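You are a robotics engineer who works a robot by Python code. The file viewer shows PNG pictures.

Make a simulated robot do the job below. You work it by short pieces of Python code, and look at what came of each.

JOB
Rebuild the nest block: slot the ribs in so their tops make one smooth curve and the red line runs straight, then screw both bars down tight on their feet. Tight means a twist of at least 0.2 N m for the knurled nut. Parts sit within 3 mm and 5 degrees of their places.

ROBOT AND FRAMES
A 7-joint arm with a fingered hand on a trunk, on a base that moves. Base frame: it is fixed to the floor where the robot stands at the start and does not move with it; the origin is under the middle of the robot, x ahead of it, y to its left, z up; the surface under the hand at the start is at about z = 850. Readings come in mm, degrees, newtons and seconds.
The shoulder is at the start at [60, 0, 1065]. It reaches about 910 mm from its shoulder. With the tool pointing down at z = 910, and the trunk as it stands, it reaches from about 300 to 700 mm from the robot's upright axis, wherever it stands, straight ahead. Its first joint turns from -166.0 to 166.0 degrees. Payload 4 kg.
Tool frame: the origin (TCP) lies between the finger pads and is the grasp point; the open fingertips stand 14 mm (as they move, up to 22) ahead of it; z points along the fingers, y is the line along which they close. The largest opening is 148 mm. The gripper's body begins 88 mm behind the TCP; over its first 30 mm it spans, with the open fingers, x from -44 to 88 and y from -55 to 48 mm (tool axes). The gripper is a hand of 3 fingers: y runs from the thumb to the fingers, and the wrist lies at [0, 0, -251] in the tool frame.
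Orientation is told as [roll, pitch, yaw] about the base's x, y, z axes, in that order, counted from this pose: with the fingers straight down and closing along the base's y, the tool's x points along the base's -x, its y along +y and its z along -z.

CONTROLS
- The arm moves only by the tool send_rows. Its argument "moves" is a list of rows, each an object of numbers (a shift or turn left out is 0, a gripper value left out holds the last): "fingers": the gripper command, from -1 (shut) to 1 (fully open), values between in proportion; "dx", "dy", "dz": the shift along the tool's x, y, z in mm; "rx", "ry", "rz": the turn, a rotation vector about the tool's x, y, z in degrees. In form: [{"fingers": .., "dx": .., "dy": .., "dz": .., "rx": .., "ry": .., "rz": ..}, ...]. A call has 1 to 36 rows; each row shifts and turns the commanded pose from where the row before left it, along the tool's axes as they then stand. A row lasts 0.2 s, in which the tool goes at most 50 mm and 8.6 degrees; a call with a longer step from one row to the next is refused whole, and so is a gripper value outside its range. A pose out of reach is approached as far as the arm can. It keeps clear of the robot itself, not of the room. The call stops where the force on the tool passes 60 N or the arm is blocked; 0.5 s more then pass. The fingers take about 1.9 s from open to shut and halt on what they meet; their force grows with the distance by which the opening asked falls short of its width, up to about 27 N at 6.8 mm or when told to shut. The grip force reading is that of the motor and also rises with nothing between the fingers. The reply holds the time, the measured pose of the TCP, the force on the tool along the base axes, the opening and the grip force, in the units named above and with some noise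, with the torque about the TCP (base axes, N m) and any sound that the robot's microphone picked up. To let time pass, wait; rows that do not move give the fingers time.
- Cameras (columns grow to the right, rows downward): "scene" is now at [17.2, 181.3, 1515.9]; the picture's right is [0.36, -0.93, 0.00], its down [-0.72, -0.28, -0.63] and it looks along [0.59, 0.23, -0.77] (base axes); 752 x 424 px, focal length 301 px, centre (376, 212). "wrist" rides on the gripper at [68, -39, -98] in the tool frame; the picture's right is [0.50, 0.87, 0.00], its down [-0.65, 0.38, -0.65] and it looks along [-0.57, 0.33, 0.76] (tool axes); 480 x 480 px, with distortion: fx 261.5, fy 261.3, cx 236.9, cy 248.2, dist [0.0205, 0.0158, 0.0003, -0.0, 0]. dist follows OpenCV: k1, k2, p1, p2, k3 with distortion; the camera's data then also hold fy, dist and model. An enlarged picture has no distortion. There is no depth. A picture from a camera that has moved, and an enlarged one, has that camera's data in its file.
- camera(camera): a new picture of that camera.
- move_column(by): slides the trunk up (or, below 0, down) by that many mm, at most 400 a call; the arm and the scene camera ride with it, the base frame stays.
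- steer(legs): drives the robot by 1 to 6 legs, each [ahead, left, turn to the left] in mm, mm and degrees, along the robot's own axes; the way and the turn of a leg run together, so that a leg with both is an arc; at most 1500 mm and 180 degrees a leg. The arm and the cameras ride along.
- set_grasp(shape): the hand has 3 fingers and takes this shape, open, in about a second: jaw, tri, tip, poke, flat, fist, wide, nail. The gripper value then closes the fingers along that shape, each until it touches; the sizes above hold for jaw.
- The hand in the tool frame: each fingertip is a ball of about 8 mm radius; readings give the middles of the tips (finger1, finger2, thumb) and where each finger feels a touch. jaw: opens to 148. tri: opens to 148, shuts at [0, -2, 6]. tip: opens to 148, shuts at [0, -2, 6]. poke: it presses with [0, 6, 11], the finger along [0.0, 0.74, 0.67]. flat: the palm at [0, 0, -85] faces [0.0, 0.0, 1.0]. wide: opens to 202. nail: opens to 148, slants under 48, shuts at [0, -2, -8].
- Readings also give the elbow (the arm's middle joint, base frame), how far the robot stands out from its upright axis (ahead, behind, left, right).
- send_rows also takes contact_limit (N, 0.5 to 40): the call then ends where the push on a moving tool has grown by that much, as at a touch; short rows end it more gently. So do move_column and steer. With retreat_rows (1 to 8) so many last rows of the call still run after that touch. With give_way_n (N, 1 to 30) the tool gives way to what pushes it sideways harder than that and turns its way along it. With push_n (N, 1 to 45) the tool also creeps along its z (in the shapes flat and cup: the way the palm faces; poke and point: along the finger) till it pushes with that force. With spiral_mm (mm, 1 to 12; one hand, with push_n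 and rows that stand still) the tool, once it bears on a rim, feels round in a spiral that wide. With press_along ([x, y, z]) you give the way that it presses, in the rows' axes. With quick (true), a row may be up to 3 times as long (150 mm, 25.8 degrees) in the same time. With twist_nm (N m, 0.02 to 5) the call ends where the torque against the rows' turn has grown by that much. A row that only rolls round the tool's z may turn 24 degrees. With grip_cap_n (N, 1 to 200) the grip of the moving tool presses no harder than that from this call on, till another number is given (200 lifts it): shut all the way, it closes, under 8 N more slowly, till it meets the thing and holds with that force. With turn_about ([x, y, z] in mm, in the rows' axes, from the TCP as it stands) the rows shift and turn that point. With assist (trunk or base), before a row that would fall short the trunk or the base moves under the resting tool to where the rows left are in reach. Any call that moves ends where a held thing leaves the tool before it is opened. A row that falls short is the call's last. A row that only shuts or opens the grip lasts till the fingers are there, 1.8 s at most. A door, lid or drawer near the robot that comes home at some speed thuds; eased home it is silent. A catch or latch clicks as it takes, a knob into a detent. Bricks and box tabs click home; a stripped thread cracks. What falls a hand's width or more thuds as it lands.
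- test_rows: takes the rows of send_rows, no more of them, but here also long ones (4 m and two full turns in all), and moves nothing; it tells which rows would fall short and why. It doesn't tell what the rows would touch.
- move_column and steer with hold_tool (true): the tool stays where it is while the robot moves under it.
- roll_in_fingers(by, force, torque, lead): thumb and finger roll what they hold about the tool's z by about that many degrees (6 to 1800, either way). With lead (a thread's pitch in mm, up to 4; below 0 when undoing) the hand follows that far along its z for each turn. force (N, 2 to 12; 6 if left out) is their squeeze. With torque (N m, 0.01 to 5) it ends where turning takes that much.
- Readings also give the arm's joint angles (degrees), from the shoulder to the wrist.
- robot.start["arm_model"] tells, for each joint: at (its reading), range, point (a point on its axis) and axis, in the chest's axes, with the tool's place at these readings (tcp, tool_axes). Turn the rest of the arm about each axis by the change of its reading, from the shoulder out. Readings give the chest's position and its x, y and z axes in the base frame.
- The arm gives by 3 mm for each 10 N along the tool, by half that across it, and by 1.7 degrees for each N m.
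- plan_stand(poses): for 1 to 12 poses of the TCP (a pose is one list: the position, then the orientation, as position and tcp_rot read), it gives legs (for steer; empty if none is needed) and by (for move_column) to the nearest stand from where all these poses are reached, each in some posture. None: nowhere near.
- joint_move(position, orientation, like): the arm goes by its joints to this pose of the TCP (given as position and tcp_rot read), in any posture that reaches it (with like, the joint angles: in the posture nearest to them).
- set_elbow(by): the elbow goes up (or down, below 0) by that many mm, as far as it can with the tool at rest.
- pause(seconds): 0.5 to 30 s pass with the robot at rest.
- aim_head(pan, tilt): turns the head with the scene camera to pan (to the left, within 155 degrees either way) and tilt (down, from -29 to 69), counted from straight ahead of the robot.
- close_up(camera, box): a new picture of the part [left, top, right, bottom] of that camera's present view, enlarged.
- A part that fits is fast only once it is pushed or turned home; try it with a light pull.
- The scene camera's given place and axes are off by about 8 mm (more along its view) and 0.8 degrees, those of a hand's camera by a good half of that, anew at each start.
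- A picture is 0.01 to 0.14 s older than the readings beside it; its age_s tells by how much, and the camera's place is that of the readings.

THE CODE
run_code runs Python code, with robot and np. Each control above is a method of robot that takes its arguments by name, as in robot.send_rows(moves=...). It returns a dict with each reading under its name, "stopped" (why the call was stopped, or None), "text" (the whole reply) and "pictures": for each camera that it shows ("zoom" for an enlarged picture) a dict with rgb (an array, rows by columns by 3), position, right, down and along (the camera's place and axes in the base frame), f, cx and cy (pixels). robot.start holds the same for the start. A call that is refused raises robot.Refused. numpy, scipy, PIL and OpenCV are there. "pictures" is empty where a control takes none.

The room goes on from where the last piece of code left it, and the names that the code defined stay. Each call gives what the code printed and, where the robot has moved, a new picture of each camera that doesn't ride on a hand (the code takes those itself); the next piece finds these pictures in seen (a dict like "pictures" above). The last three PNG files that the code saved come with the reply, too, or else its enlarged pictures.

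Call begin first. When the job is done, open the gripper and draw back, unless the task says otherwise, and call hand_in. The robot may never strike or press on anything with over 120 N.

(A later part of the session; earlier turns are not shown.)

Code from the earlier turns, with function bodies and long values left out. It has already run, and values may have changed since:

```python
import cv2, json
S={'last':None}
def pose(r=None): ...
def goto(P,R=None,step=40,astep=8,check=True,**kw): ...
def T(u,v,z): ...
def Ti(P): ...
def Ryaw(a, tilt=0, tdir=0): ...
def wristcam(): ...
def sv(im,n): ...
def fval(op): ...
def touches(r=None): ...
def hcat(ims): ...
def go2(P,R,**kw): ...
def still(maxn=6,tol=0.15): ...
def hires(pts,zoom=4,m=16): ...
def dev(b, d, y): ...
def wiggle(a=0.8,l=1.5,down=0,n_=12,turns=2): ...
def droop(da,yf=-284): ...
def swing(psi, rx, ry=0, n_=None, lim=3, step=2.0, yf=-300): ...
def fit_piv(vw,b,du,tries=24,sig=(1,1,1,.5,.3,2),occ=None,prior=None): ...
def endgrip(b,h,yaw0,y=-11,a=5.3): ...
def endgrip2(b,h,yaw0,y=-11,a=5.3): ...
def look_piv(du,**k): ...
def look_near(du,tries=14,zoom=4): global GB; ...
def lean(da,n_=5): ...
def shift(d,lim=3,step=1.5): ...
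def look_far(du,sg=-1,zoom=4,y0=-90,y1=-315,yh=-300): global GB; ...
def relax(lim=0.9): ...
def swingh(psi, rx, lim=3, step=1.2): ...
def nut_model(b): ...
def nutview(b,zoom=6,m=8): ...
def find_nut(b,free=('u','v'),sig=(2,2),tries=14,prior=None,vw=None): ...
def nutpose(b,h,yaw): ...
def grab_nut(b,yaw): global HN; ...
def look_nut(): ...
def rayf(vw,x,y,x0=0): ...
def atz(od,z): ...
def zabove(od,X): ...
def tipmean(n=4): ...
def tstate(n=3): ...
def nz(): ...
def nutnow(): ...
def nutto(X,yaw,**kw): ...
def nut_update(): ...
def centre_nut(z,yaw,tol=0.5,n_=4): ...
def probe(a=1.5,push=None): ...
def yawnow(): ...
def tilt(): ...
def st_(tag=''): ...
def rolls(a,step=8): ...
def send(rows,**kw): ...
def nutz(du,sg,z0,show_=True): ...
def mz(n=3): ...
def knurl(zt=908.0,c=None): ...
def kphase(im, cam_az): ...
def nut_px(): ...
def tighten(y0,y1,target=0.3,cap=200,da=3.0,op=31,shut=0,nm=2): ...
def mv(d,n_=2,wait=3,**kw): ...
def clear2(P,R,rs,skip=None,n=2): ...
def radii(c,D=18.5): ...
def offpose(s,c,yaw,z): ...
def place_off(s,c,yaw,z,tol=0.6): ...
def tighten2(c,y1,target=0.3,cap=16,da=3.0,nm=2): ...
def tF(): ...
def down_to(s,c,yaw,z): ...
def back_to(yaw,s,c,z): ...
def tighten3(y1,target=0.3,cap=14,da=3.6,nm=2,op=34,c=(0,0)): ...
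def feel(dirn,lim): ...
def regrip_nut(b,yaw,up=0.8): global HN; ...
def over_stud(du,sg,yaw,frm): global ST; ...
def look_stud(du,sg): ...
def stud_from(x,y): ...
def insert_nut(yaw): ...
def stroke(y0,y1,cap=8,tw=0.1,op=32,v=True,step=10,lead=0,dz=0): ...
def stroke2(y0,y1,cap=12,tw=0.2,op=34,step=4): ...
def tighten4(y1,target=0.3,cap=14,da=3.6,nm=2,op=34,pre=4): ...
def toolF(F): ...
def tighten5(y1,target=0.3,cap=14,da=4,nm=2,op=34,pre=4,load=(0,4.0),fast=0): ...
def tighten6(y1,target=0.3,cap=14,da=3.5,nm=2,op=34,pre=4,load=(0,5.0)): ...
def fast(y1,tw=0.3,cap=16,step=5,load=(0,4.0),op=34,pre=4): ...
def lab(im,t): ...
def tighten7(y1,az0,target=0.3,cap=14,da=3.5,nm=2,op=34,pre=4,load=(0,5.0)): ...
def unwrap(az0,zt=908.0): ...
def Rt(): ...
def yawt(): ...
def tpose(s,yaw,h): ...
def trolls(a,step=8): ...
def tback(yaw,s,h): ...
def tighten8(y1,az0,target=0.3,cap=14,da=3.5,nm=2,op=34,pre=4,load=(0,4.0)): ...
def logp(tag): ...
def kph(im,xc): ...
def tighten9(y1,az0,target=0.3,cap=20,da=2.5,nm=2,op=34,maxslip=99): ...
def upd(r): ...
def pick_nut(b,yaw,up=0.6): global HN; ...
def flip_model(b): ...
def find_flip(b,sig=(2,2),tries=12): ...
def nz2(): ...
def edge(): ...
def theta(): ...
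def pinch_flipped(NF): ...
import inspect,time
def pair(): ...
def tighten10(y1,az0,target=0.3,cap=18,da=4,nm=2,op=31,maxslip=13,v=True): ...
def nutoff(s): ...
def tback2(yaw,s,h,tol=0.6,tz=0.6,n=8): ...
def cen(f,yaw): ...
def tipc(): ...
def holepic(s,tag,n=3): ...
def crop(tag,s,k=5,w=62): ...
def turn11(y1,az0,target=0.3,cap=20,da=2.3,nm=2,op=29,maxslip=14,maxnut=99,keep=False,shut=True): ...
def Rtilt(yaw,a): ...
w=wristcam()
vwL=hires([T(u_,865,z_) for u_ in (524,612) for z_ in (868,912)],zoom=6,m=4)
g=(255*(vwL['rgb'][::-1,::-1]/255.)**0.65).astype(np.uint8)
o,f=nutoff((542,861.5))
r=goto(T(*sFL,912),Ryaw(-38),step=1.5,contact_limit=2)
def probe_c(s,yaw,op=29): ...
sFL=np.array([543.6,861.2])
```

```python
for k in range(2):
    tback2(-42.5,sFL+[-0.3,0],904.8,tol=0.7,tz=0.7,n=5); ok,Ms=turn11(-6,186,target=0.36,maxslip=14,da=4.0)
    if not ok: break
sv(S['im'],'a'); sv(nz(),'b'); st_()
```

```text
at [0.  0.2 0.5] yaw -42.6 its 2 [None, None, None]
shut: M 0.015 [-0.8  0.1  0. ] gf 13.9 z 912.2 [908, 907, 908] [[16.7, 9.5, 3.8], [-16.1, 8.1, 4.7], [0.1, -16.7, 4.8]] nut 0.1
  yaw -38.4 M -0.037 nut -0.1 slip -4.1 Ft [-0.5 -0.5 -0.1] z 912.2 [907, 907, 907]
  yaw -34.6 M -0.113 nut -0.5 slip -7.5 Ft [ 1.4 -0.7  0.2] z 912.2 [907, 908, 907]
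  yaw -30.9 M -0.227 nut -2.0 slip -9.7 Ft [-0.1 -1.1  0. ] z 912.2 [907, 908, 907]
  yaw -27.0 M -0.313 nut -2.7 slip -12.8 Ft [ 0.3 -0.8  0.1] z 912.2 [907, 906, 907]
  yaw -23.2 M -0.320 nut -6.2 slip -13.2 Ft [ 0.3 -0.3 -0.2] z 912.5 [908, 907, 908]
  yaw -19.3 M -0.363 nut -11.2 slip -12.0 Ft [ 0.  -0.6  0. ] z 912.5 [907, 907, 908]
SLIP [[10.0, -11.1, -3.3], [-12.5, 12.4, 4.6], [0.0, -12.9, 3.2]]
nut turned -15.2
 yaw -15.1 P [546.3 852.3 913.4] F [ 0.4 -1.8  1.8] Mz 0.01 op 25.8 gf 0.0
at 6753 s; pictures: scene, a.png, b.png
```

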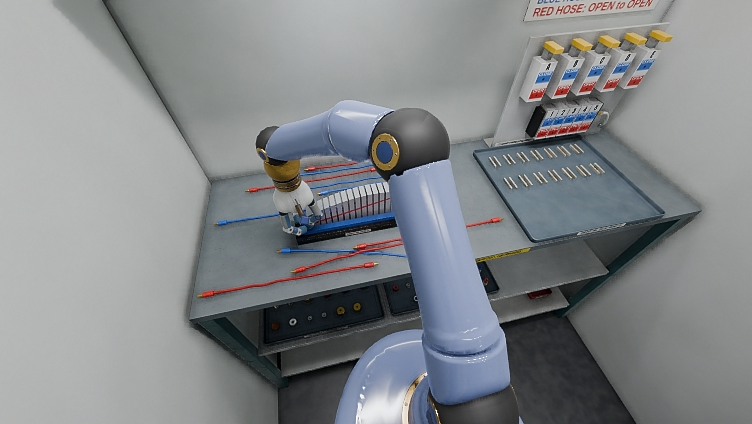

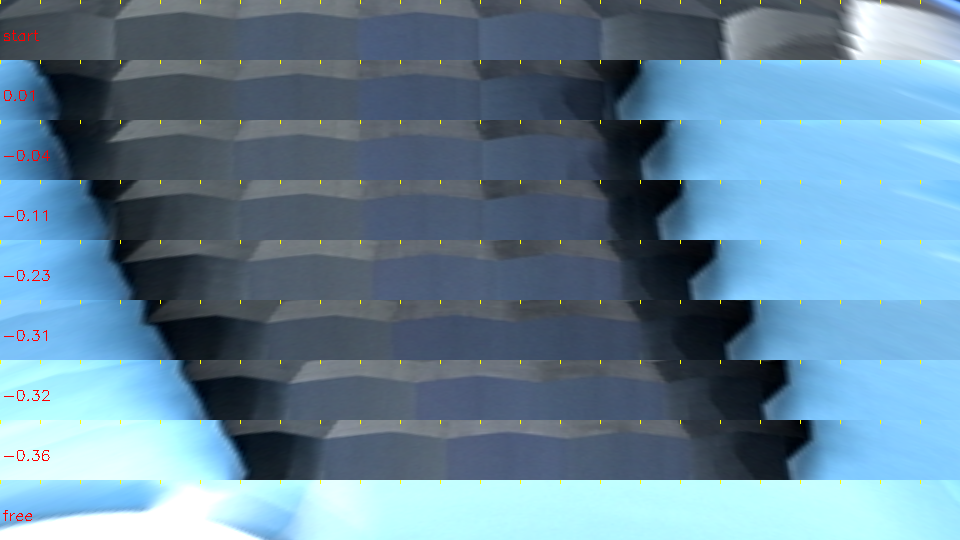

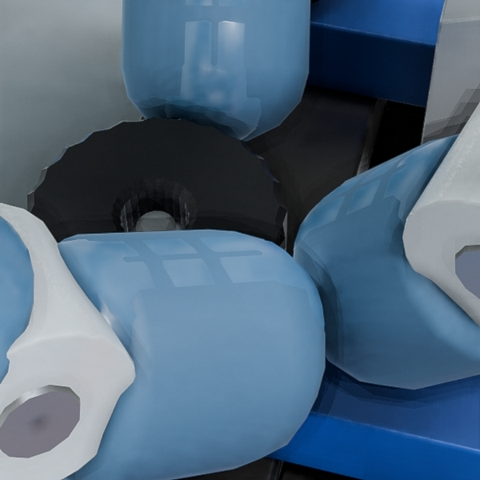

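```python
tstate(1); print(touches())
shift([0,0,7],lim=6,step=1.5); tstate(1); st_()
shift([0,0,9],lim=6,step=1.5); tstate(1); st_(); print(touches()); sv(nz(),'a'); sv(wristcam()['rgb'][::-1,::-1],'b')
```

```text
t 6753.7 op 25.9 gf 0.0 tips [[15.1, -6.3, -2.6], [-14.8, 12.7, 4.7], [0.1, -13.1, 2.8]] touch [[10.9, -2.4, 3.3], [nan, nan, nan], [nan, nan, nan]]
[[535.0, 852.6, 910.0], None, None]
t 6756.3 op 28.1 gf 0.1 tips [[13.7, -7.2, -2.0], [-15.3, 14.1, 3.8], [0.4, -14.4, 2.1]] touch [[nan, nan, nan], [nan, nan, nan], [0.0, -11.4, 9.1]]
 yaw -14.6 P [542.7 862.3 918.8] F [-1.7 -0.   1.9] Mz 0.0 op 28.1 gf 0.1 
t 6759.1 op 29.1 gf 0.0 tips [[19.2, 10.1, 6.3], [-18.6, 11.8, 5.9], [0.3, -21.6, 5.1]] touch [[nan, nan, nan], [nan, nan, nan], [nan, nan, nan]]
 yaw -14.6 P [542.8 862.5 928.8] F [-0.2 -0.1 -0.4] Mz 0.0 op 29.1 gf 0.0 
[None, None, None]
at 6759 s; pictures: scene, a.png, b.png
```

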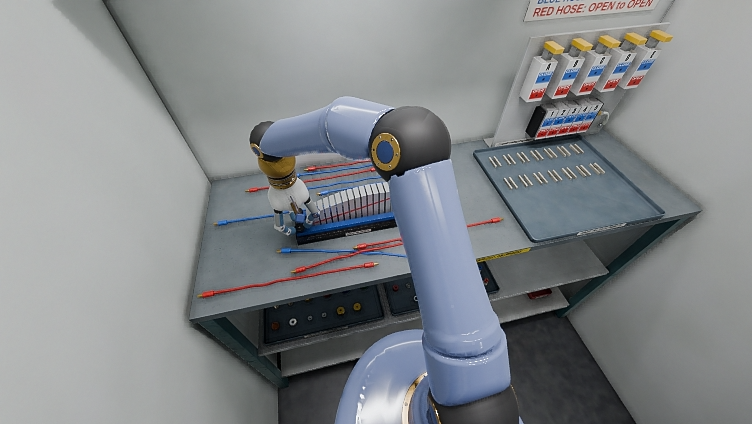

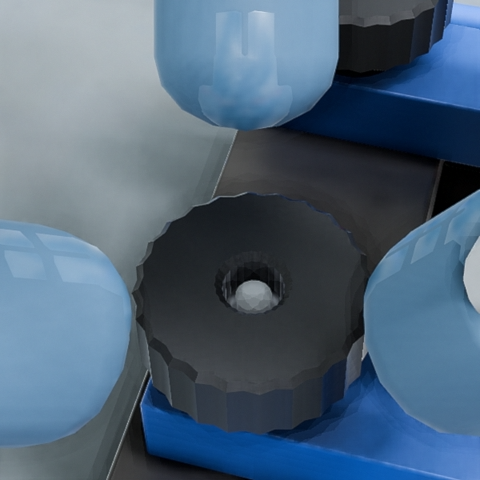

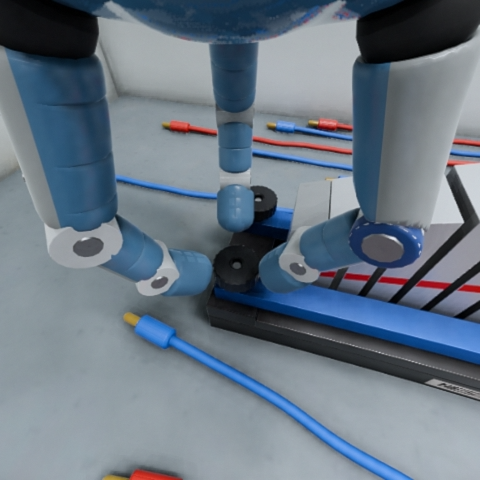

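```python
def turn12(y1,az0,lim=0.27,cap=20,da=2.5,op=29,maxwait=5,tot=None):
    sg=1 if y1<yawnow() else -1; strips=[]; y0=yawnow(); log=[]
    def tz(): return [None if t is None else round(t[2]) for t in touches()]
    strips.append(lab(unwrap(az0),'start')); send([{'fingers':-1}]+[{}]*3,grip_cap_n=6); send([{}]*5,grip_cap_n=cap)
    M,F=mz(2); r=S['last']; t0=np.array(r['fingertips']); print('shut: M %.3f'%M,toolF(F).round(1),'gf',r['gripper_force'],'z %.1f'%r['position'][2],tz(),r['fingertips']); ok=True; why='end'
    while sg*(yawnow()-y1)>da-1.5:
        r=send(rolls(sg*da,da/2+.01)+[{}]); d=np.abs(np.array(r['fingertips'])-t0).max()
        if d>4.5: why='SLIP'; ok=False; break
        M,F=mz(2); M1=(2*M+r['torque'][2])/3; k=0; Mw=M1
        while sg*Mw>lim and k<maxwait: Mw=mz(3)[0]; k+=1
        q=S['last']; log.append('%.0f:%.2f%s'%(yawnow(),M1,('>%.2f(%d)'%(Mw,k) if k else '')))
        if np.abs(np.array(q['fingertips'])-t0).max()>4.5 or np.linalg.norm(F)>12: why='SLIP'; ok=False; break
        if len(log)%2==0: strips.append(lab(unwrap(az0),'%.0f'%yawnow()))
        if sg*Mw>lim: why='HOLDS'; break
    print(why,' '.join(log),tz()); send([{'fingers':fval(op)}]+[{}]*4); strips.append(lab(unwrap(az0),'free')); S['im']=np.vstack(strips); return why
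r=goto(T(*sFL,922),Ryaw(-38),step=3,astep=3,contact_limit=2); still()
r=goto(T(*sFL,911.5),Ryaw(-38),step=1.5,contact_limit=2); still(); st_(); print(touches())
tback2(-30,sFL+[-0.3,0.2],904.4,tol=0.7,tz=0.7,n=5); sv(lab(unwrap(186),'now'),'a')
```

```text
yaw -38.2 P [542.8 859.5 912.1] F [-0.1  0.2 -0. ] Mz 0.04 op 29.5 gf 0.0 
[None, None, None]
STOPPED stopped in row 3: the force on the tool changed by as much as was asked; the commanded pose now lies on the row's line, as far along as the tool got
at [ 0.1  0.1 -0.1] yaw -30.0 its 1 [None, [584.6, 861.5, 911.4], None]
at 6768 s; pictures: scene, a.png
```

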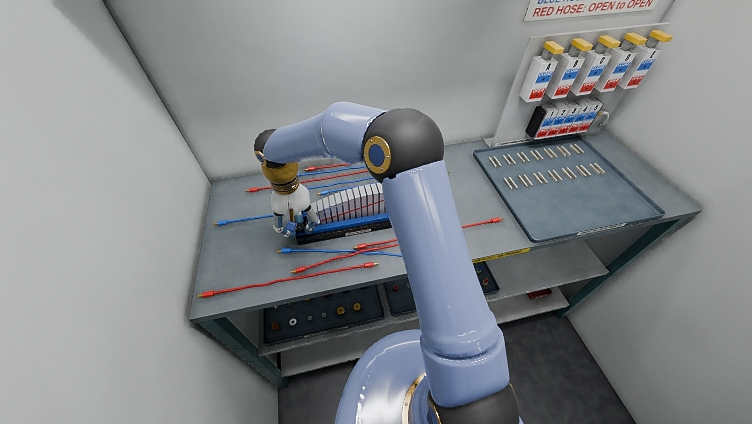

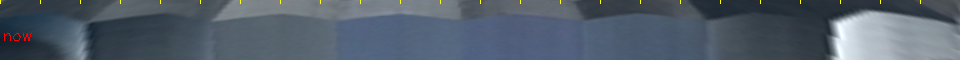

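```python
why=turn12(-6,186); sv(S['im'],'a'); st_()
```

```text
shut: M 0.010 [0.5 0.1 0.3] gf 18.6 z 909.6 [905, 905, 904] [[16.5, 9.7, 4.9], [-14.3, 8.9, 4.9], [0.4, -17.4, 4.7]]
end -28:0.00 -25:-0.07 -23:-0.12 -20:-0.16 -18:-0.20 -15:-0.20 -13:-0.20 -10:-0.21 -8:-0.20 -5:-0.22 [905, 904, 905]
 yaw -5.0 P [543.6 860.9 911.1] F [ 0.   1.1 -0.5] Mz 0.02 op 29.5 gf 0.1
at 6794 s; pictures: scene, a.png
```

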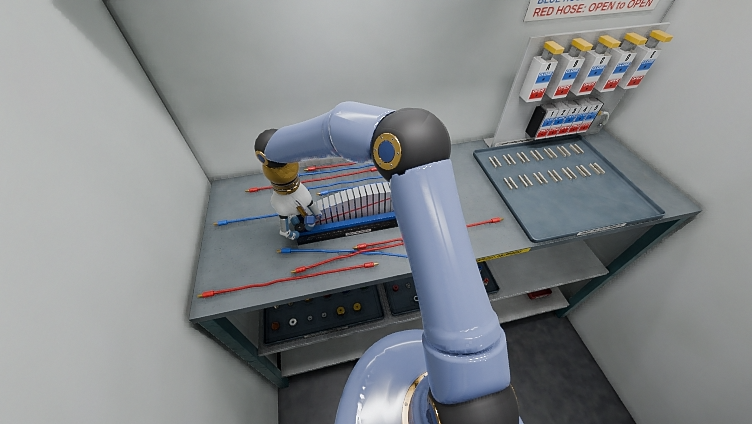

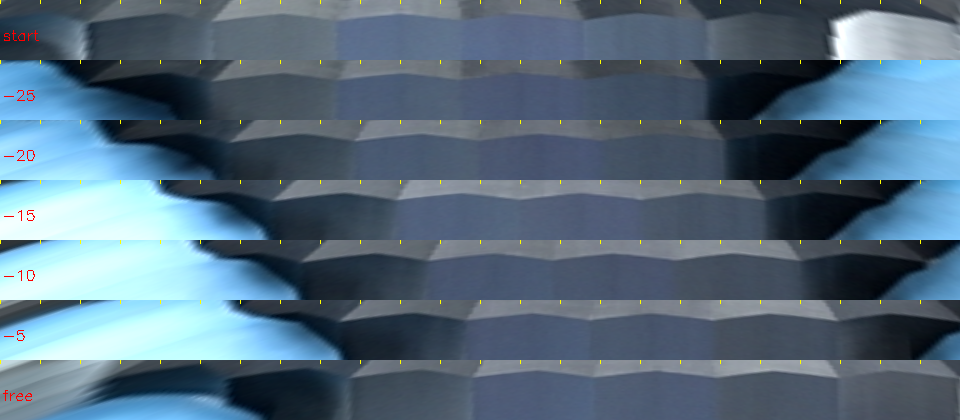

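```python
ims=[]
for k in range(2):
    tback2(-42.5,sFL+[-0.3,0.2],904.4,tol=0.7,tz=0.7,n=5); why=turn12(-6,186,da=3.0); ims.append(S['im'])
    if why!='end': break
sv(np.vstack(ims),'a'); st_()
```

```text
at [-0.2  0.3  0.2] yaw -42.4 its 0 [[538.9, 875.1, 905.4], None, None]
shut: M 0.010 [-1.4 -0.9 -0. ] gf 14.3 z 910.9 [906, 905, 905] [[16.6, 9.4, 5.2], [-14.0, 9.1, 5.6], [0.5, -17.5, 6.2]]
end -39:-0.03 -37:-0.09 -34:-0.16 -31:-0.21 -28:-0.24 -25:-0.24 -22:-0.24 -19:-0.24 -16:-0.25 -13:-0.25 -10:-0.25 -7:-0.24 [904, 903, 903]
at [ 1.5 -1.7 -0.1] yaw -42.6 its 4 [None, None, None]
shut: M 0.005 [1.7 0.4 0. ] gf 14.4 z 908.3 [902, 904, 903] [[16.2, 10.0, 5.7], [-14.9, 8.8, 4.7], [0.3, -16.3, 5.0]]
end -40:-0.05 -37:-0.11 -34:-0.20 -31:-0.22 -28:-0.27>-0.24(1) -25:-0.24 -22:-0.20 -19:-0.22 -16:-0.22 -13:-0.24 -10:-0.24 -7:-0.27 [902, 904, 904]
 yaw -6.6 P [544.2 859.4 910.2] F [ 0.2  1.  -0.5] Mz -0.01 op 27.8 gf 0.1
at 6865 s; pictures: scene, a.png
```

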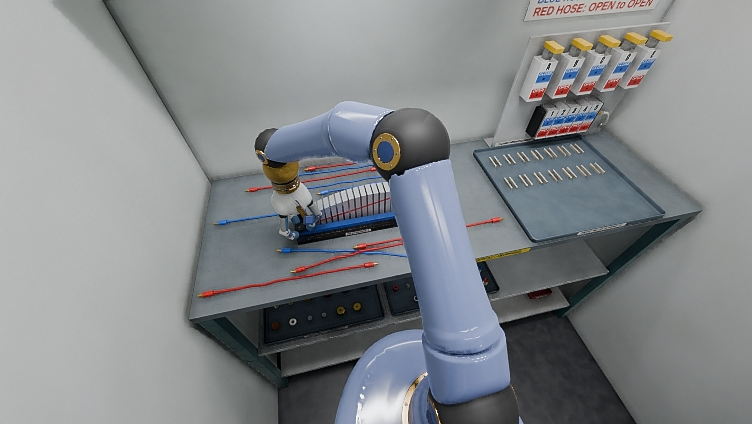

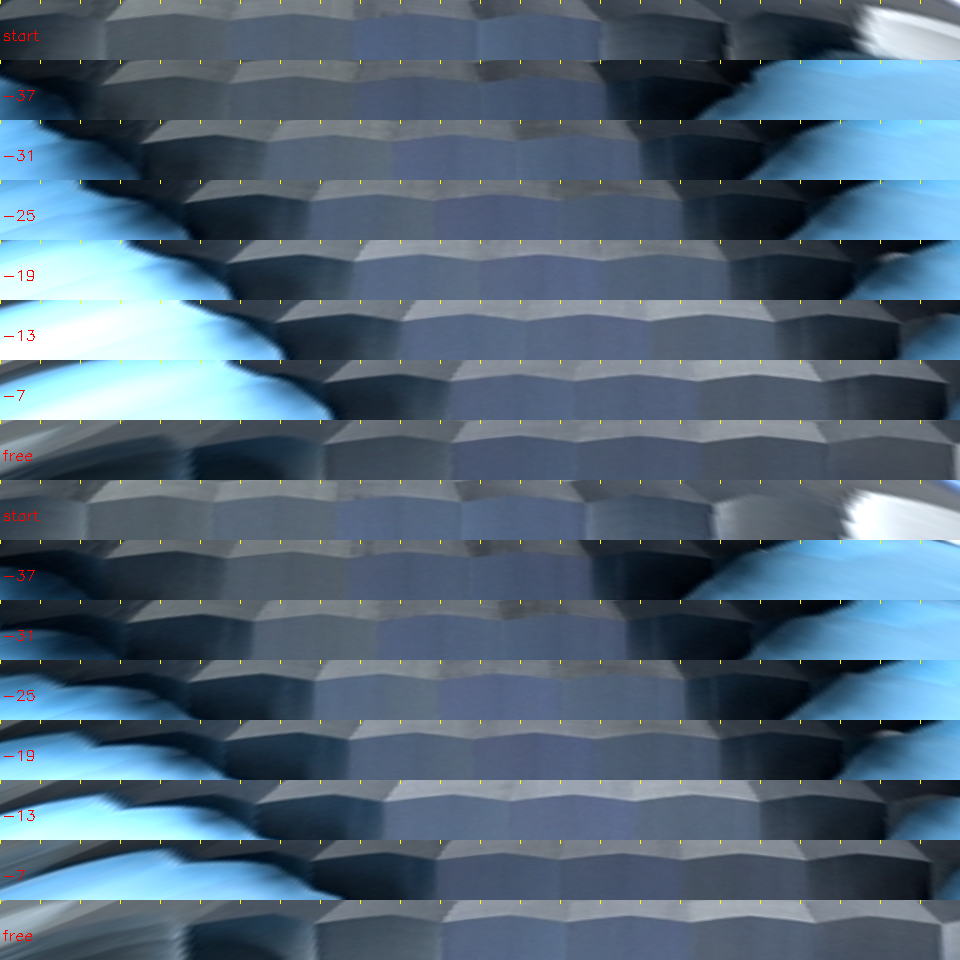

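```python
def leave(s,yaw):
    if abs(yawnow()-yaw)>1: send(rolls(yawnow()-yaw,8)+[{}])
    still(); r=goto(T(s[0],s[1],932),Ryaw(yaw),step=3,astep=2,contact_limit=3)
    if r['stopped']: raise RuntimeError('touch')
def cross(toleft,yaw):
    X=Ti(pose()[0]); y0=yawnow(); va,vb=(525,900) if toleft else (900,525)
    go2(T(X[0],va,945),Ryaw(y0),vmax=10); go2(T(545,va,1030),Ryaw((y0*2+yaw)/3),vmax=20,amax=6); go2(T(545,vb,1030),Ryaw(yaw),vmax=30,amax=6)
def arrive(s,yaw,left):
    go2(T(s[0],900 if left else 525,945),Ryaw(yaw),vmax=20,amax=6); go2(T(s[0],s[1],931),Ryaw(yaw),vmax=8); o,f=nutoff(s); s=cen(f,yaw); print('fit',round(f['u'],1),round(f['v'],1),f['n']); return s
def sink(s,yaw):
    r=goto(T(*s,924),Ryaw(yaw),step=3,astep=2,contact_limit=2); still()
    r=goto(T(*s,912),Ryaw(yaw),step=1.5,contact_limit=2); still(); st_(); print(touches())
    if r['stopped']: raise RuntimeError('touch')
leave(sFL,-15); cross(False,-40); s_=arrive((545.5,561.5),-40,False); sv(S['ov'],'a'); sink(s_,-42); x1=probe_c(s_,-42); sv(S['im'],'b')
```

```text
fit 544.4 560.9 59
 yaw -42.3 P [546.  561.5 910.5] F [-0.3 -0.1  0.3] Mz 0.0 op 27.6 gf 0.1 
[None, None, None]
at [ 0.   0.5 -0.7] yaw -42.4 its 3 [None, None, None]
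tips c [0.5 0.5] [19.4 18.5 18.3] P [545.  561.8 909.6] nut [545.3 562.1 909.6]
at 6901 s; pictures: scene, a.png, b.png
```

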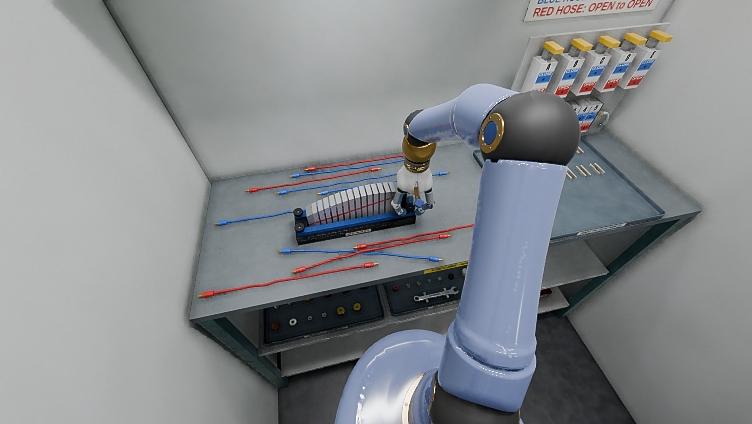

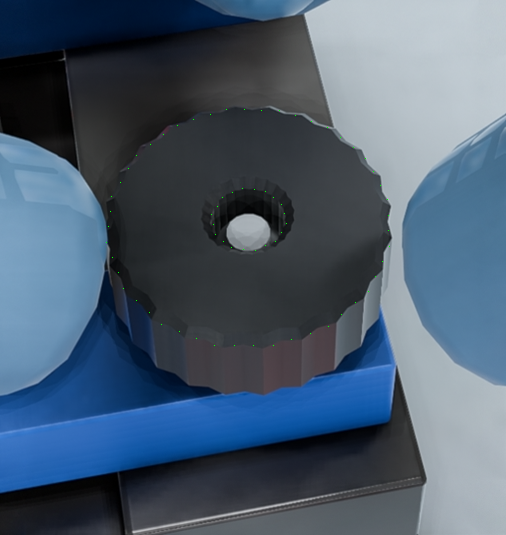

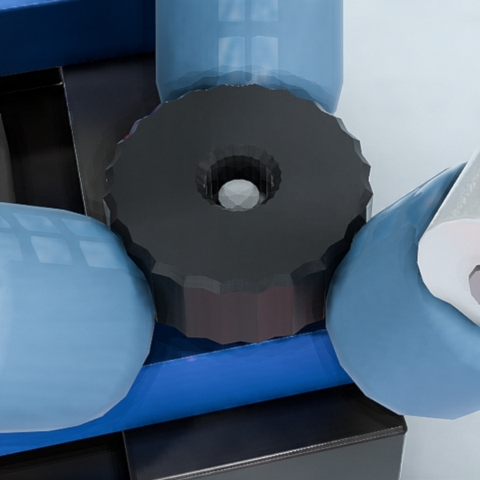

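```python
sFR=np.array([545.3,562.1])
tback2(-29,sFR,904.6,tol=0.7,tz=0.7,n=6); why=turn12(-52,175,lim=0.29,da=2.3,maxwait=2); sv(S['im'],'a'); st_()
```

```text
at [-0.  -0.2 -0.5] yaw -29.2 its 5 [None, None, None]
shut: M -0.025 [ 0.6 -0.2 -0.1] gf 20.6 z 911.5 [906, 905, 907] [[15.3, 8.6, 5.3], [-16.1, 9.6, 4.9], [0.1, -17.0, 5.0]]
HOLDS -31:0.00 -34:0.02 -36:0.10 -38:0.20 -40:0.24 -42:0.30>0.33(2) [905, 905, 905]
 yaw -43.0 P [545.1 560.6 910.3] F [-0.1  0.1 -1.3] Mz -0.01 op 30.6 gf 0.1
at 6931 s; pictures: scene, a.png
```

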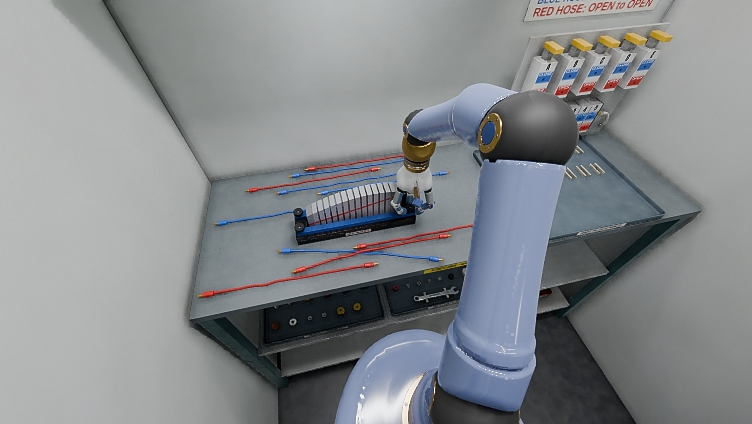

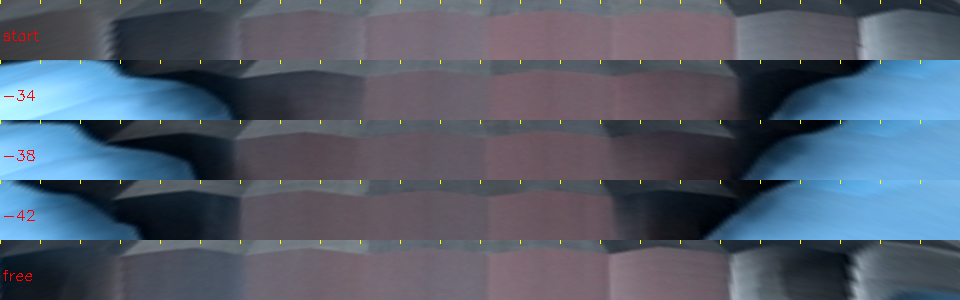

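```python
leave(sFR,-42); cross(True,-90); s_=arrive((596.8,861.2),-90,True); sBL=s_.copy()
r=goto(T(*s_,914),Ryaw(-90),step=1.5,contact_limit=2); holepic(s_,'BL'); print(touches())
leave(s_,-90); go2(T(590,900,942),Ryaw(-90),vmax=10); go2(T(543,900,942),Ryaw(-38),vmax=10,amax=6); go2(T(*sFL,930),Ryaw(-38),vmax=8); still()
r=goto(T(*sFL,914),Ryaw(-38),step=1.5,contact_limit=2); holepic(sFL,'FL')
sv(hcat([crop('BL',sBL+[-.7,0]),crop('FL',sFL+[-.6,-.5])]),'a')
```

```text
fit 596.4 860.9 64
BL (480, 480, 3) [596.9 861.4 914.1] 1568.2
[None, None, None]
FL (480, 480, 3) [545.1 860.8 911.8] 1569.8
at 6967 s; pictures: scene, a.png
```

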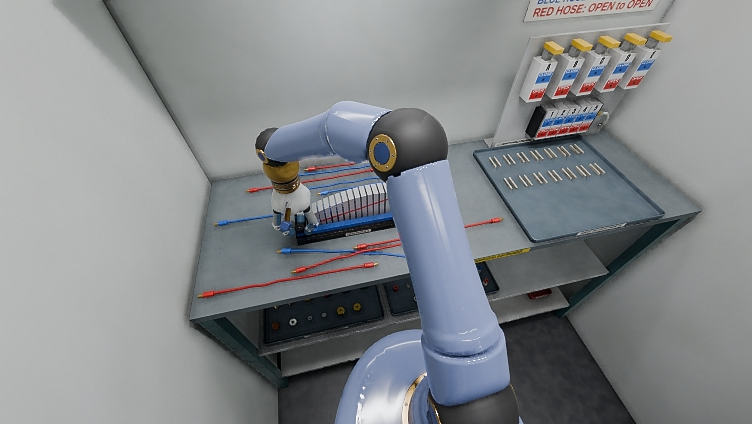

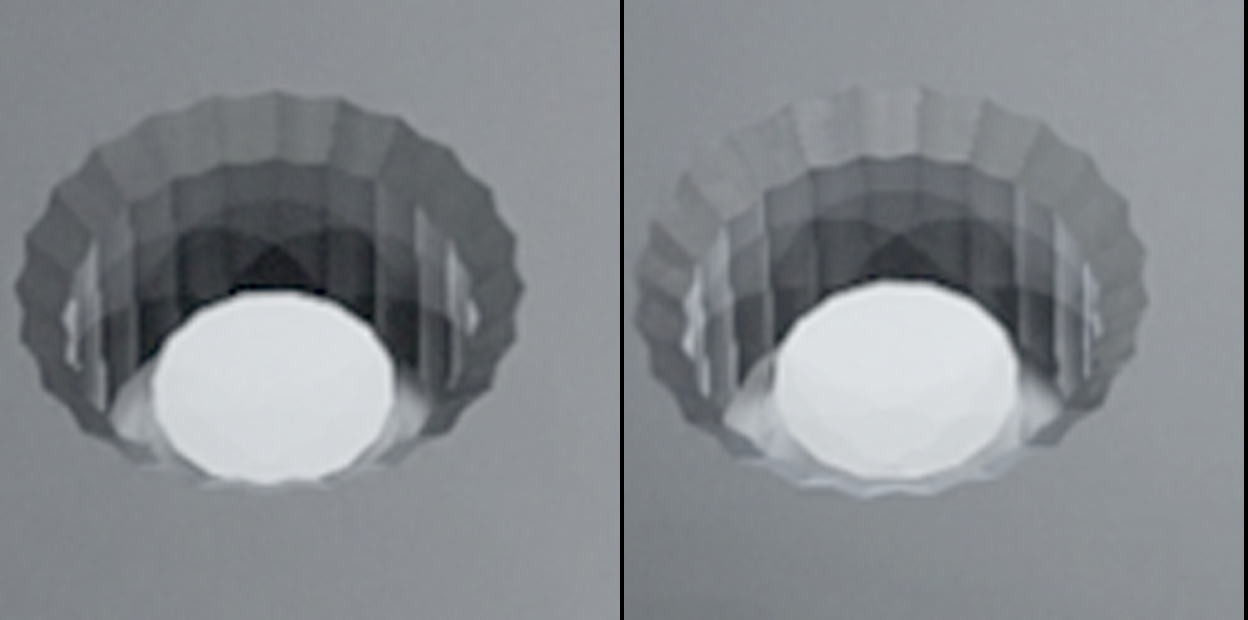

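```python
r=goto(T(*sFL,911),Ryaw(-38),step=1.5,contact_limit=2)
ims=[]
for y in (-16,-6.5):
    tback2(y,sFL+[-0.3,0.2],904.5,tol=0.7,tz=0.7,n=5); why=turn12(-43,186,lim=0.3,da=2.6,maxwait=3); ims.append(S['im'])
    if why!='end': break
sv(np.vstack(ims),'a'); st_()
```

```text
at [ 0.2 -1.1  0.3] yaw -15.7 its 4 [None, None, None]
shut: M 0.020 [-0.1  2.   0. ] gf 19.2 z 908.4 [902, 903, 904] [[15.5, 9.4, 5.7], [-14.8, 7.8, 5.3], [0.7, -16.6, 4.9]]
SLIP -18:0.08 -21:0.15 -23:0.23 -26:0.27 [902, 909, 906]
 yaw -29.0 P [542.1 858.5 909.6] F [-2.1 -5.5  2.3] Mz 0.0 op 29.5 gf 0.0
at 6991 s; pictures: scene, a.png
```

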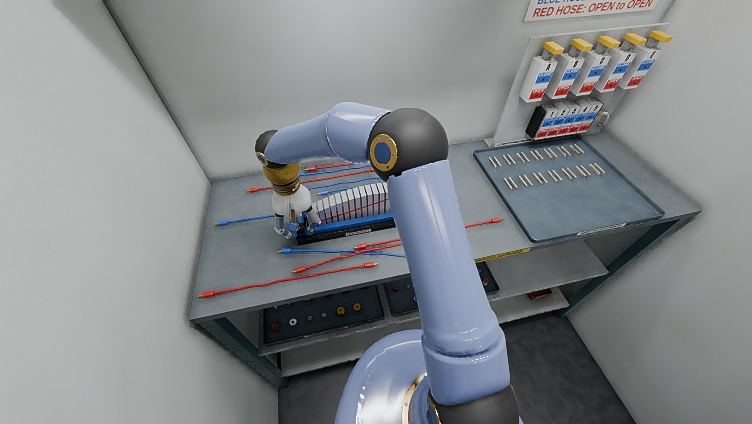

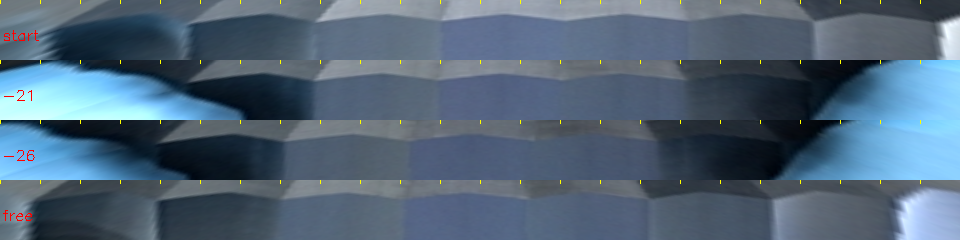

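```python
def free_up():
    shift([0,0,7],lim=6,step=1.5); st_(); shift([0,0,9],lim=6,step=1.5); tstate(1); st_()
free_up()
def good_grip(s,yaw,op=29,n=6):
    h=904.9
    for k in range(n):
        if abs(yawnow()-yaw)>0.7: send(rolls(yawnow()-yaw,8)+[{}])
        still(); P,R=tpose(s,yaw,h); e=P-pose()[0]
        if np.linalg.norm(e)>0.5: goto(pose()[0]+e*(1 if k==0 else 0.8),R,step=1.5,contact_limit=3)
        send([{'fingers':-1}]+[{}]*4,grip_cap_n=6); c_,r_=tipc(); still(); X=Ti(pose()[0]); c_=c_-[0.4,0]
        ok=np.linalg.norm(c_)<0.95 and 909.5<X[2]<911.6 and np.hypot(*(X[:2]-s))<1.4
        print('  grip',(X-[s[0],s[1],0]).round(1),'c',c_.round(1),'OK' if ok else '')
        if ok: return True
        send([{'fingers':fval(op)}]+[{}]*2)
    return False
def fwd(s,y0,y1,az0,**kw):
    if not good_grip(s,y0): return 'NOGRIP'
    return turn12(y1,az0,**kw)
sv(nz(),'a')
```

```text
yaw -29.0 P [542.9 860.8 916.5] F [ 0.4  0.  -0.4] Mz 0.03 op 28.7 gf 0.1 
t 6995.5 op 28.7 gf 0.0 tips [[20.0, 11.7, 6.2], [-19.6, 10.5, 5.6], [0.0, -22.7, 6.4]] touch [[nan, nan, nan], [nan, nan, nan], [nan, nan, nan]]
 yaw -29.0 P [544.3 861.3 926.8] F [-0.2 -0.3  0. ] Mz 0.0 op 28.7 gf 0.0
at 6996 s; pictures: scene, a.png
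```

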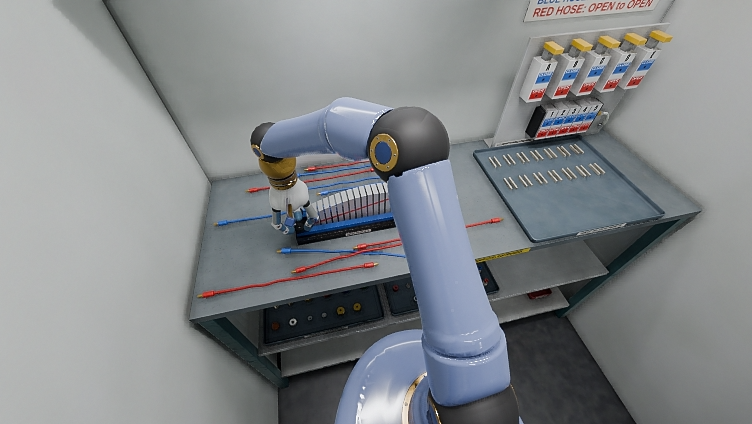

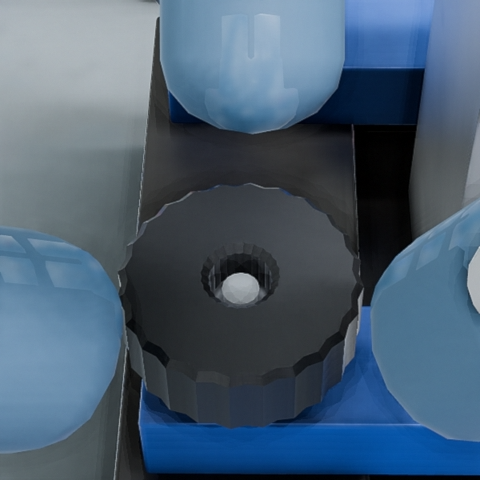

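```python
sFL=np.array([543.3,861.4]); sink(sFL,-38); ims=[]
for y in (-20.5,-6.5):
    why=fwd(sFL,y,-43,186,lim=0.3,da=2.5,maxwait=3); ims.append(S['im'])
    if why!='end': break
sv(np.vstack(ims),'a'); st_()
```

```text
yaw -37.9 P [542.  862.1 911.8] F [ 0.2 -0.3  0.1] Mz 0.0 op 28.7 gf 0.0 
[None, None, None]
  grip [  1.4  -0.3 910.3] c [1.3 0.6] 
  grip [ -0.8   0.9 910.6] c [-0.4 -0.6] OK
shut: M 0.035 [ 0.1 -0.  -0.1] gf 20.2 z 910.5 [905, 904, 906] [[14.4, 9.5, 5.5], [-14.4, 8.3, 4.5], [0.3, -16.7, 4.5]]
end -23:0.08 -25:0.17 -28:0.21 -30:0.25 -32:0.29 -35:0.32>0.27(1) -37:0.26 -40:0.25 -42:0.27 [906, 905, 905]
  grip [  1.1   0.2 910.1] c [0.4 0.6] OK
shut: M 0.020 [0.9 1.9 0.1] gf 14.4 z 911.0 [906, 906, 905] [[15.8, 9.2, 4.7], [-15.5, 8.8, 4.8], [-0.4, -17.1, 5.1]]
SLIP -9:0.07 -11:0.13 -13:0.21 -16:0.25 -18:0.28 [906, 910, 908]
 yaw -21.0 P [541.6 857.7 912.9] F [-2.2 -2.9  2.1] Mz -0.07 op 26.3 gf 0.1
at 7057 s; pictures: scene, a.png
```

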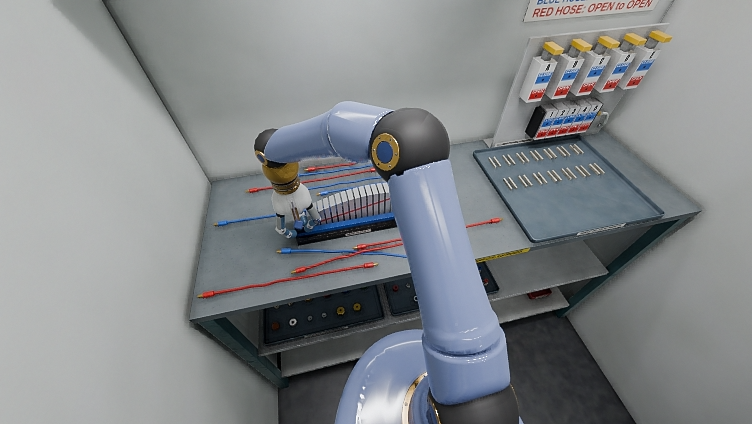

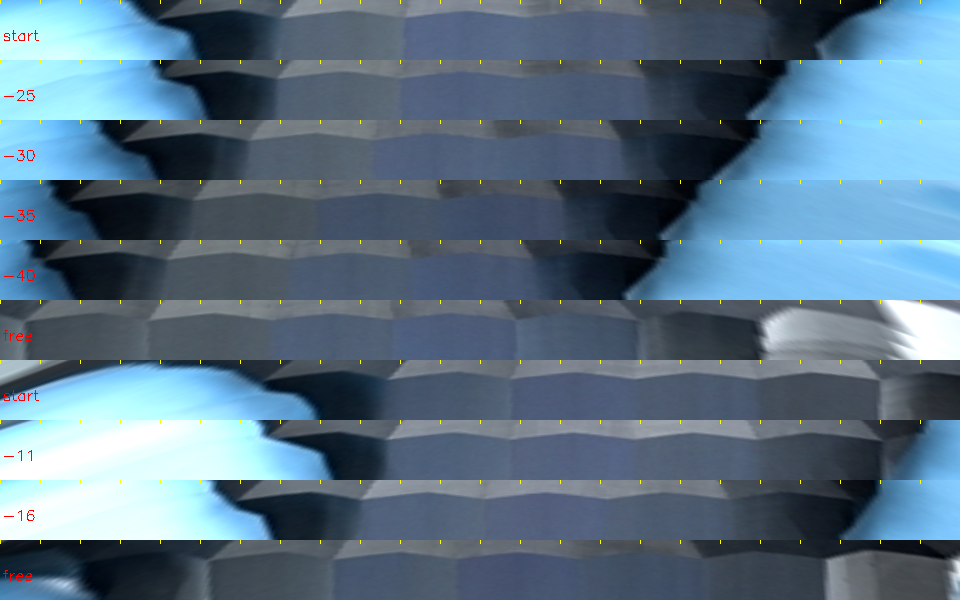

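```python
free_up(); sink(sFL,-38)
for y in (-38,-22,-12):
    tback2(y,sFL,904.9,tol=1,tz=1,n=2); im=unwrap(186); print(y,kph(im,480+8*(210+yawnow()-186)))
sv(lab(im,'now'),'a')
```

```text
yaw -21.5 P [542.9 862.4 918.7] F [0.2 0.  0.3] Mz 0.03 op 26.3 gf 0.1 
t 7062.6 op 28.4 gf 0.1 tips [[18.8, 12.0, 6.2], [-19.4, 10.8, 6.3], [0.4, -21.8, 6.0]] touch [[nan, nan, nan], [nan, nan, nan], [nan, nan, nan]]
 yaw -21.5 P [544.8 861.5 926.7] F [ 0.3 -0.3 -0.6] Mz -0.03 op 28.4 gf 0.1 
 yaw -37.9 P [544.  860.5 913.1] F [ 0.  -0.2 -0.1] Mz -0.01 op 28.4 gf 0.0 
[None, None, None]
at [0.2 0.6 0.3] yaw -37.9 its 1 [None, None, None]
-38 -2.6269714151554493
at [-0.2  0.2 -0.9] yaw -22.2 its 0 [None, None, None]
-22 -2.8442707056601564
at [-0.1  0.7  0.2] yaw -12.1 its 0 [None, None, None]
-12 -2.633946417891248
at 7073 s; pictures: scene, a.png
```

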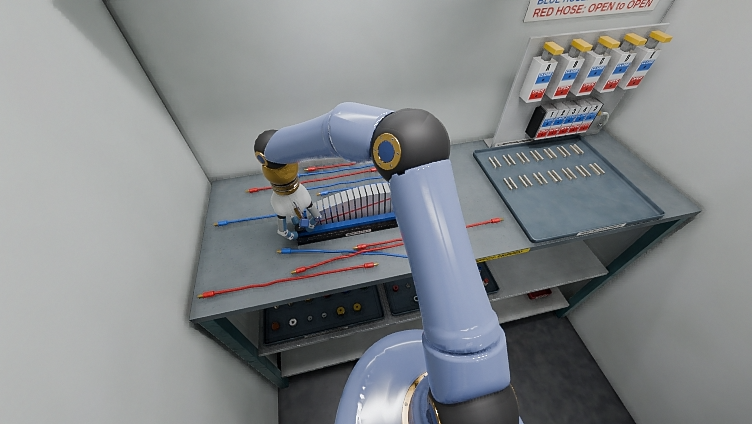

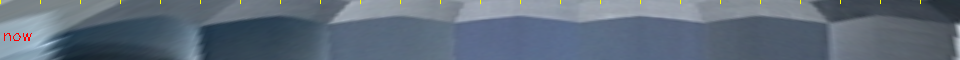

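```python
def kp(az0): return np.median([kph(unwrap(az0),480+8*(210+yawnow()-az0)) for i in range(1)])
def creep(y1,da=1.6,stop=0.33,op=29,cap=20):
    y0=yawnow(); log=[]; Ms=[]; send([{}]*7,grip_cap_n=cap); r=S['last']; t0=np.array(r['fingertips']); why='end'
    while yawnow()-y1>da-1:
        r=send(rolls(da,da/2+.01)+[{}]); d=np.abs(np.array(r['fingertips'])-t0).max()
        if d>4.5: why='SLIP'; break
        M,F=mz(2); Ms.append((2*M+r['torque'][2])/3); q=S['last']; log.append('%.2f'%Ms[-1])
        if np.abs(np.array(q['fingertips'])-t0).max()>4.5 or np.linalg.norm(F)>12: why='SLIP'; break
        if Ms[-1]>stop-0.04:
            Mw=mz(4)[0]; log[-1]+='>%.2f'%Mw
            if Mw>stop: why='HOLDS'; break
    ye=yawnow(); send([{'fingers':fval(op)}]+[{}]*4); print(why,'%.0f..%.0f'%(y0,ye),' '.join(log)); return why,y0-ye
def auto(G,n,da=1.6,stop=0.33):
    for i in range(n):
        y0=(G['mid']+1.5-G['hi']-5)%30-30+G['hi']+5; y0=min(y0,G['hi'])
        if not good_grip(G['s'],y0): print('no grip'); return 'NOGRIP'
        why,dy=creep(G['lo'],da=da,stop=stop)
        if why=='SLIP': free_up(); sink(G['s'],G['ys'])
        k=kp(G['az0']); pred=max(0,dy-(9 if why!='end' else 6)); d=(G['k']-k-pred+7.5)%15-7.5+pred; G['k']=k; G['mid']-=d; G['ang']+=d; print('   turned %.1f total %.1f mid %.1f'%(d,G['ang'],(G['mid']-G['hi'])%30-30+G['hi']))
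        if why=='HOLDS': return why
    return 'more'
GFL=dict(s=sFL,mid=-15.,k=-2.7,ang=-66.,hi=-5.,lo=-43.,ys=-38,az0=186)
t0=time.time(); print(auto(GFL,3),time.time()-t0); st_()
```

```text
grip [ -0.1   0.3 909.2] c [-0.5 -0. ] 
  grip [ -1.1  -0.3 911.9] c [0.5 0.8] 
  grip [  0.7   0.5 910.5] c [0.1 0.3] OK
end -14..-44 0.04 0.07 0.16 0.20 0.24 0.23 0.21 0.25 0.24 0.26 0.25 0.24 0.26 0.24 0.26 0.25 0.24 0.25 0.24
   turned 24.6 total -41.4 mid -9.6
  grip [  1.2  -0.  912.3] c [0.7 1.4] 
  grip [ -0.2  -0.1 910.6] c [0.1 0.8] OK
SLIP -8..-37 0.03 0.09 0.16 0.20 0.25 0.26 0.25 0.28 0.29>0.25 0.27 0.25 0.22 0.25 0.29>0.23 0.26 0.28 0.28 0.25
 yaw -36.6 P [543.8 861.2 916.9] F [ 1.1 -1.5  0.7] Mz 0.0 op 27.7 gf 0.1 
t 7191.5 op 28.0 gf 0.0 tips [[19.2, 11.4, 5.7], [-19.3, 11.6, 6.2], [-0.7, -21.7, 5.9]] touch [[nan, nan, nan], [nan, nan, nan], [nan, nan, nan]]
 yaw -36.6 P [543.1 861.6 926.4] F [-0.2 -0.2 -0.2] Mz -0.04 op 28.0 gf 0.0 
 yaw -37.9 P [543.2 860.5 911.7] F [ 0.4 -0.1 -0.2] Mz 0.0 op 28.0 gf 0.0 
[None, None, None]
   turned 20.7 total -20.6 mid -30.4
  grip [  0.1   0.2 909.6] c [-0.8  0.5] 
  grip [ -0.9  -0.2 910. ] c [-0.7 -0.1] OK
end -29..-43 0.04 0.08 0.16 0.22 0.27 0.27 0.29 0.35>0.29 0.28
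   turned 8.2 total -12.5 mid -8.5
more 441.965295791626
 yaw -43.1 P [544.2 862.4 910.9] F [-0.3 -0.2 -1. ] Mz 0.04 op 30.1 gf 0.0
at 7228 s; pictures: scene, 13373_zoom.png, 13469_zoom.png, 13521_zoom.png
```

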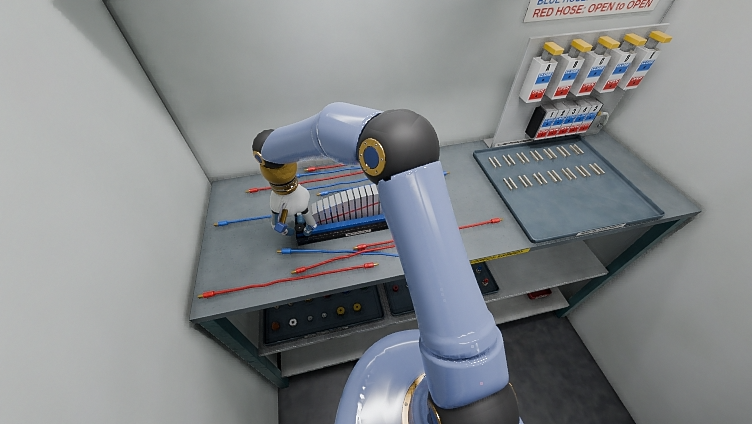

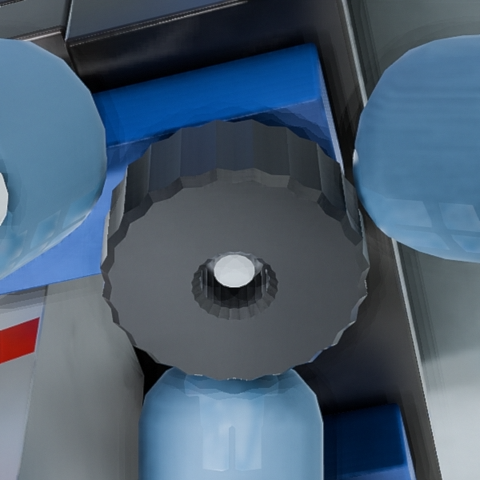

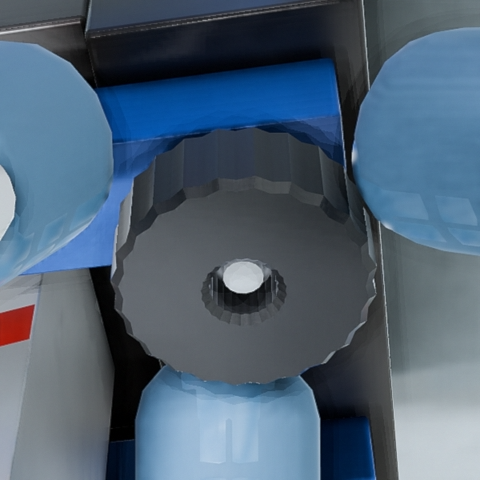

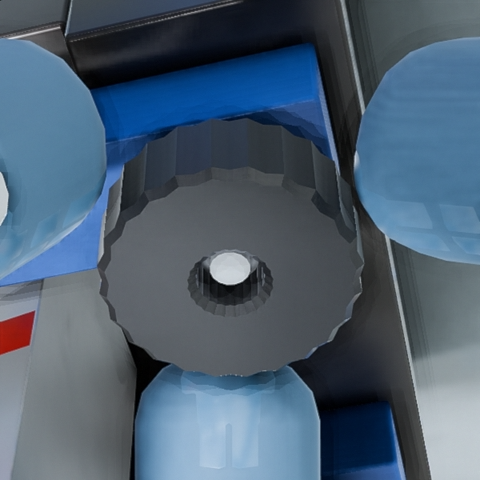

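```python
t0=time.time(); print(auto(GFL,2,da=1.4,stop=0.35),time.time()-t0); st_(); sv(nz(),'a')
```

```text
grip [ -0.4  -0.1 910.7] c [-0.4  0. ] OK
SLIP -7..-36 0.03 0.09 0.16 0.19 0.25 0.29 0.30 0.32>0.31 0.28 0.27 0.28 0.28 0.30 0.27 0.29 0.29 0.27 0.28 0.27 0.29 0.21
 yaw -36.8 P [545.  862.4 920.5] F [-1.  -2.   2.6] Mz 0.03 op 25.8 gf 0.1 
t 7286.7 op 28.4 gf 0.1 tips [[20.4, 11.4, 6.6], [-19.5, 10.8, 5.9], [-0.2, -22.4, 6.1]] touch [[nan, nan, nan], [nan, nan, nan], [nan, nan, nan]]
 yaw -36.8 P [544.4 861.9 926.9] F [-0.3 -0.1 -0.4] Mz -0.02 op 28.4 gf 0.1 
 yaw -37.9 P [543.1 862.1 909.7] F [-0.  -0.1  0. ] Mz -0.01 op 28.4 gf 0.0 
[None, None, None]
   turned 20.4 total 8.0 mid -29.0
  grip [  0.4   0.1 910. ] c [0.  0.8] OK
end -27..-44 0.05 0.07 0.15 0.21 0.26 0.29 0.30 0.36>0.33 0.28 0.33>0.30 0.32>0.25 0.29
   turned 10.9 total 18.9 mid -9.9
more 270.4387626647949
 yaw -44.1 P [543.2 862.7 909.3] F [-0.3 -0.4 -0.4] Mz 0.03 op 27.9 gf 0.1 
at 7326 s; pictures: scene, a.png
```

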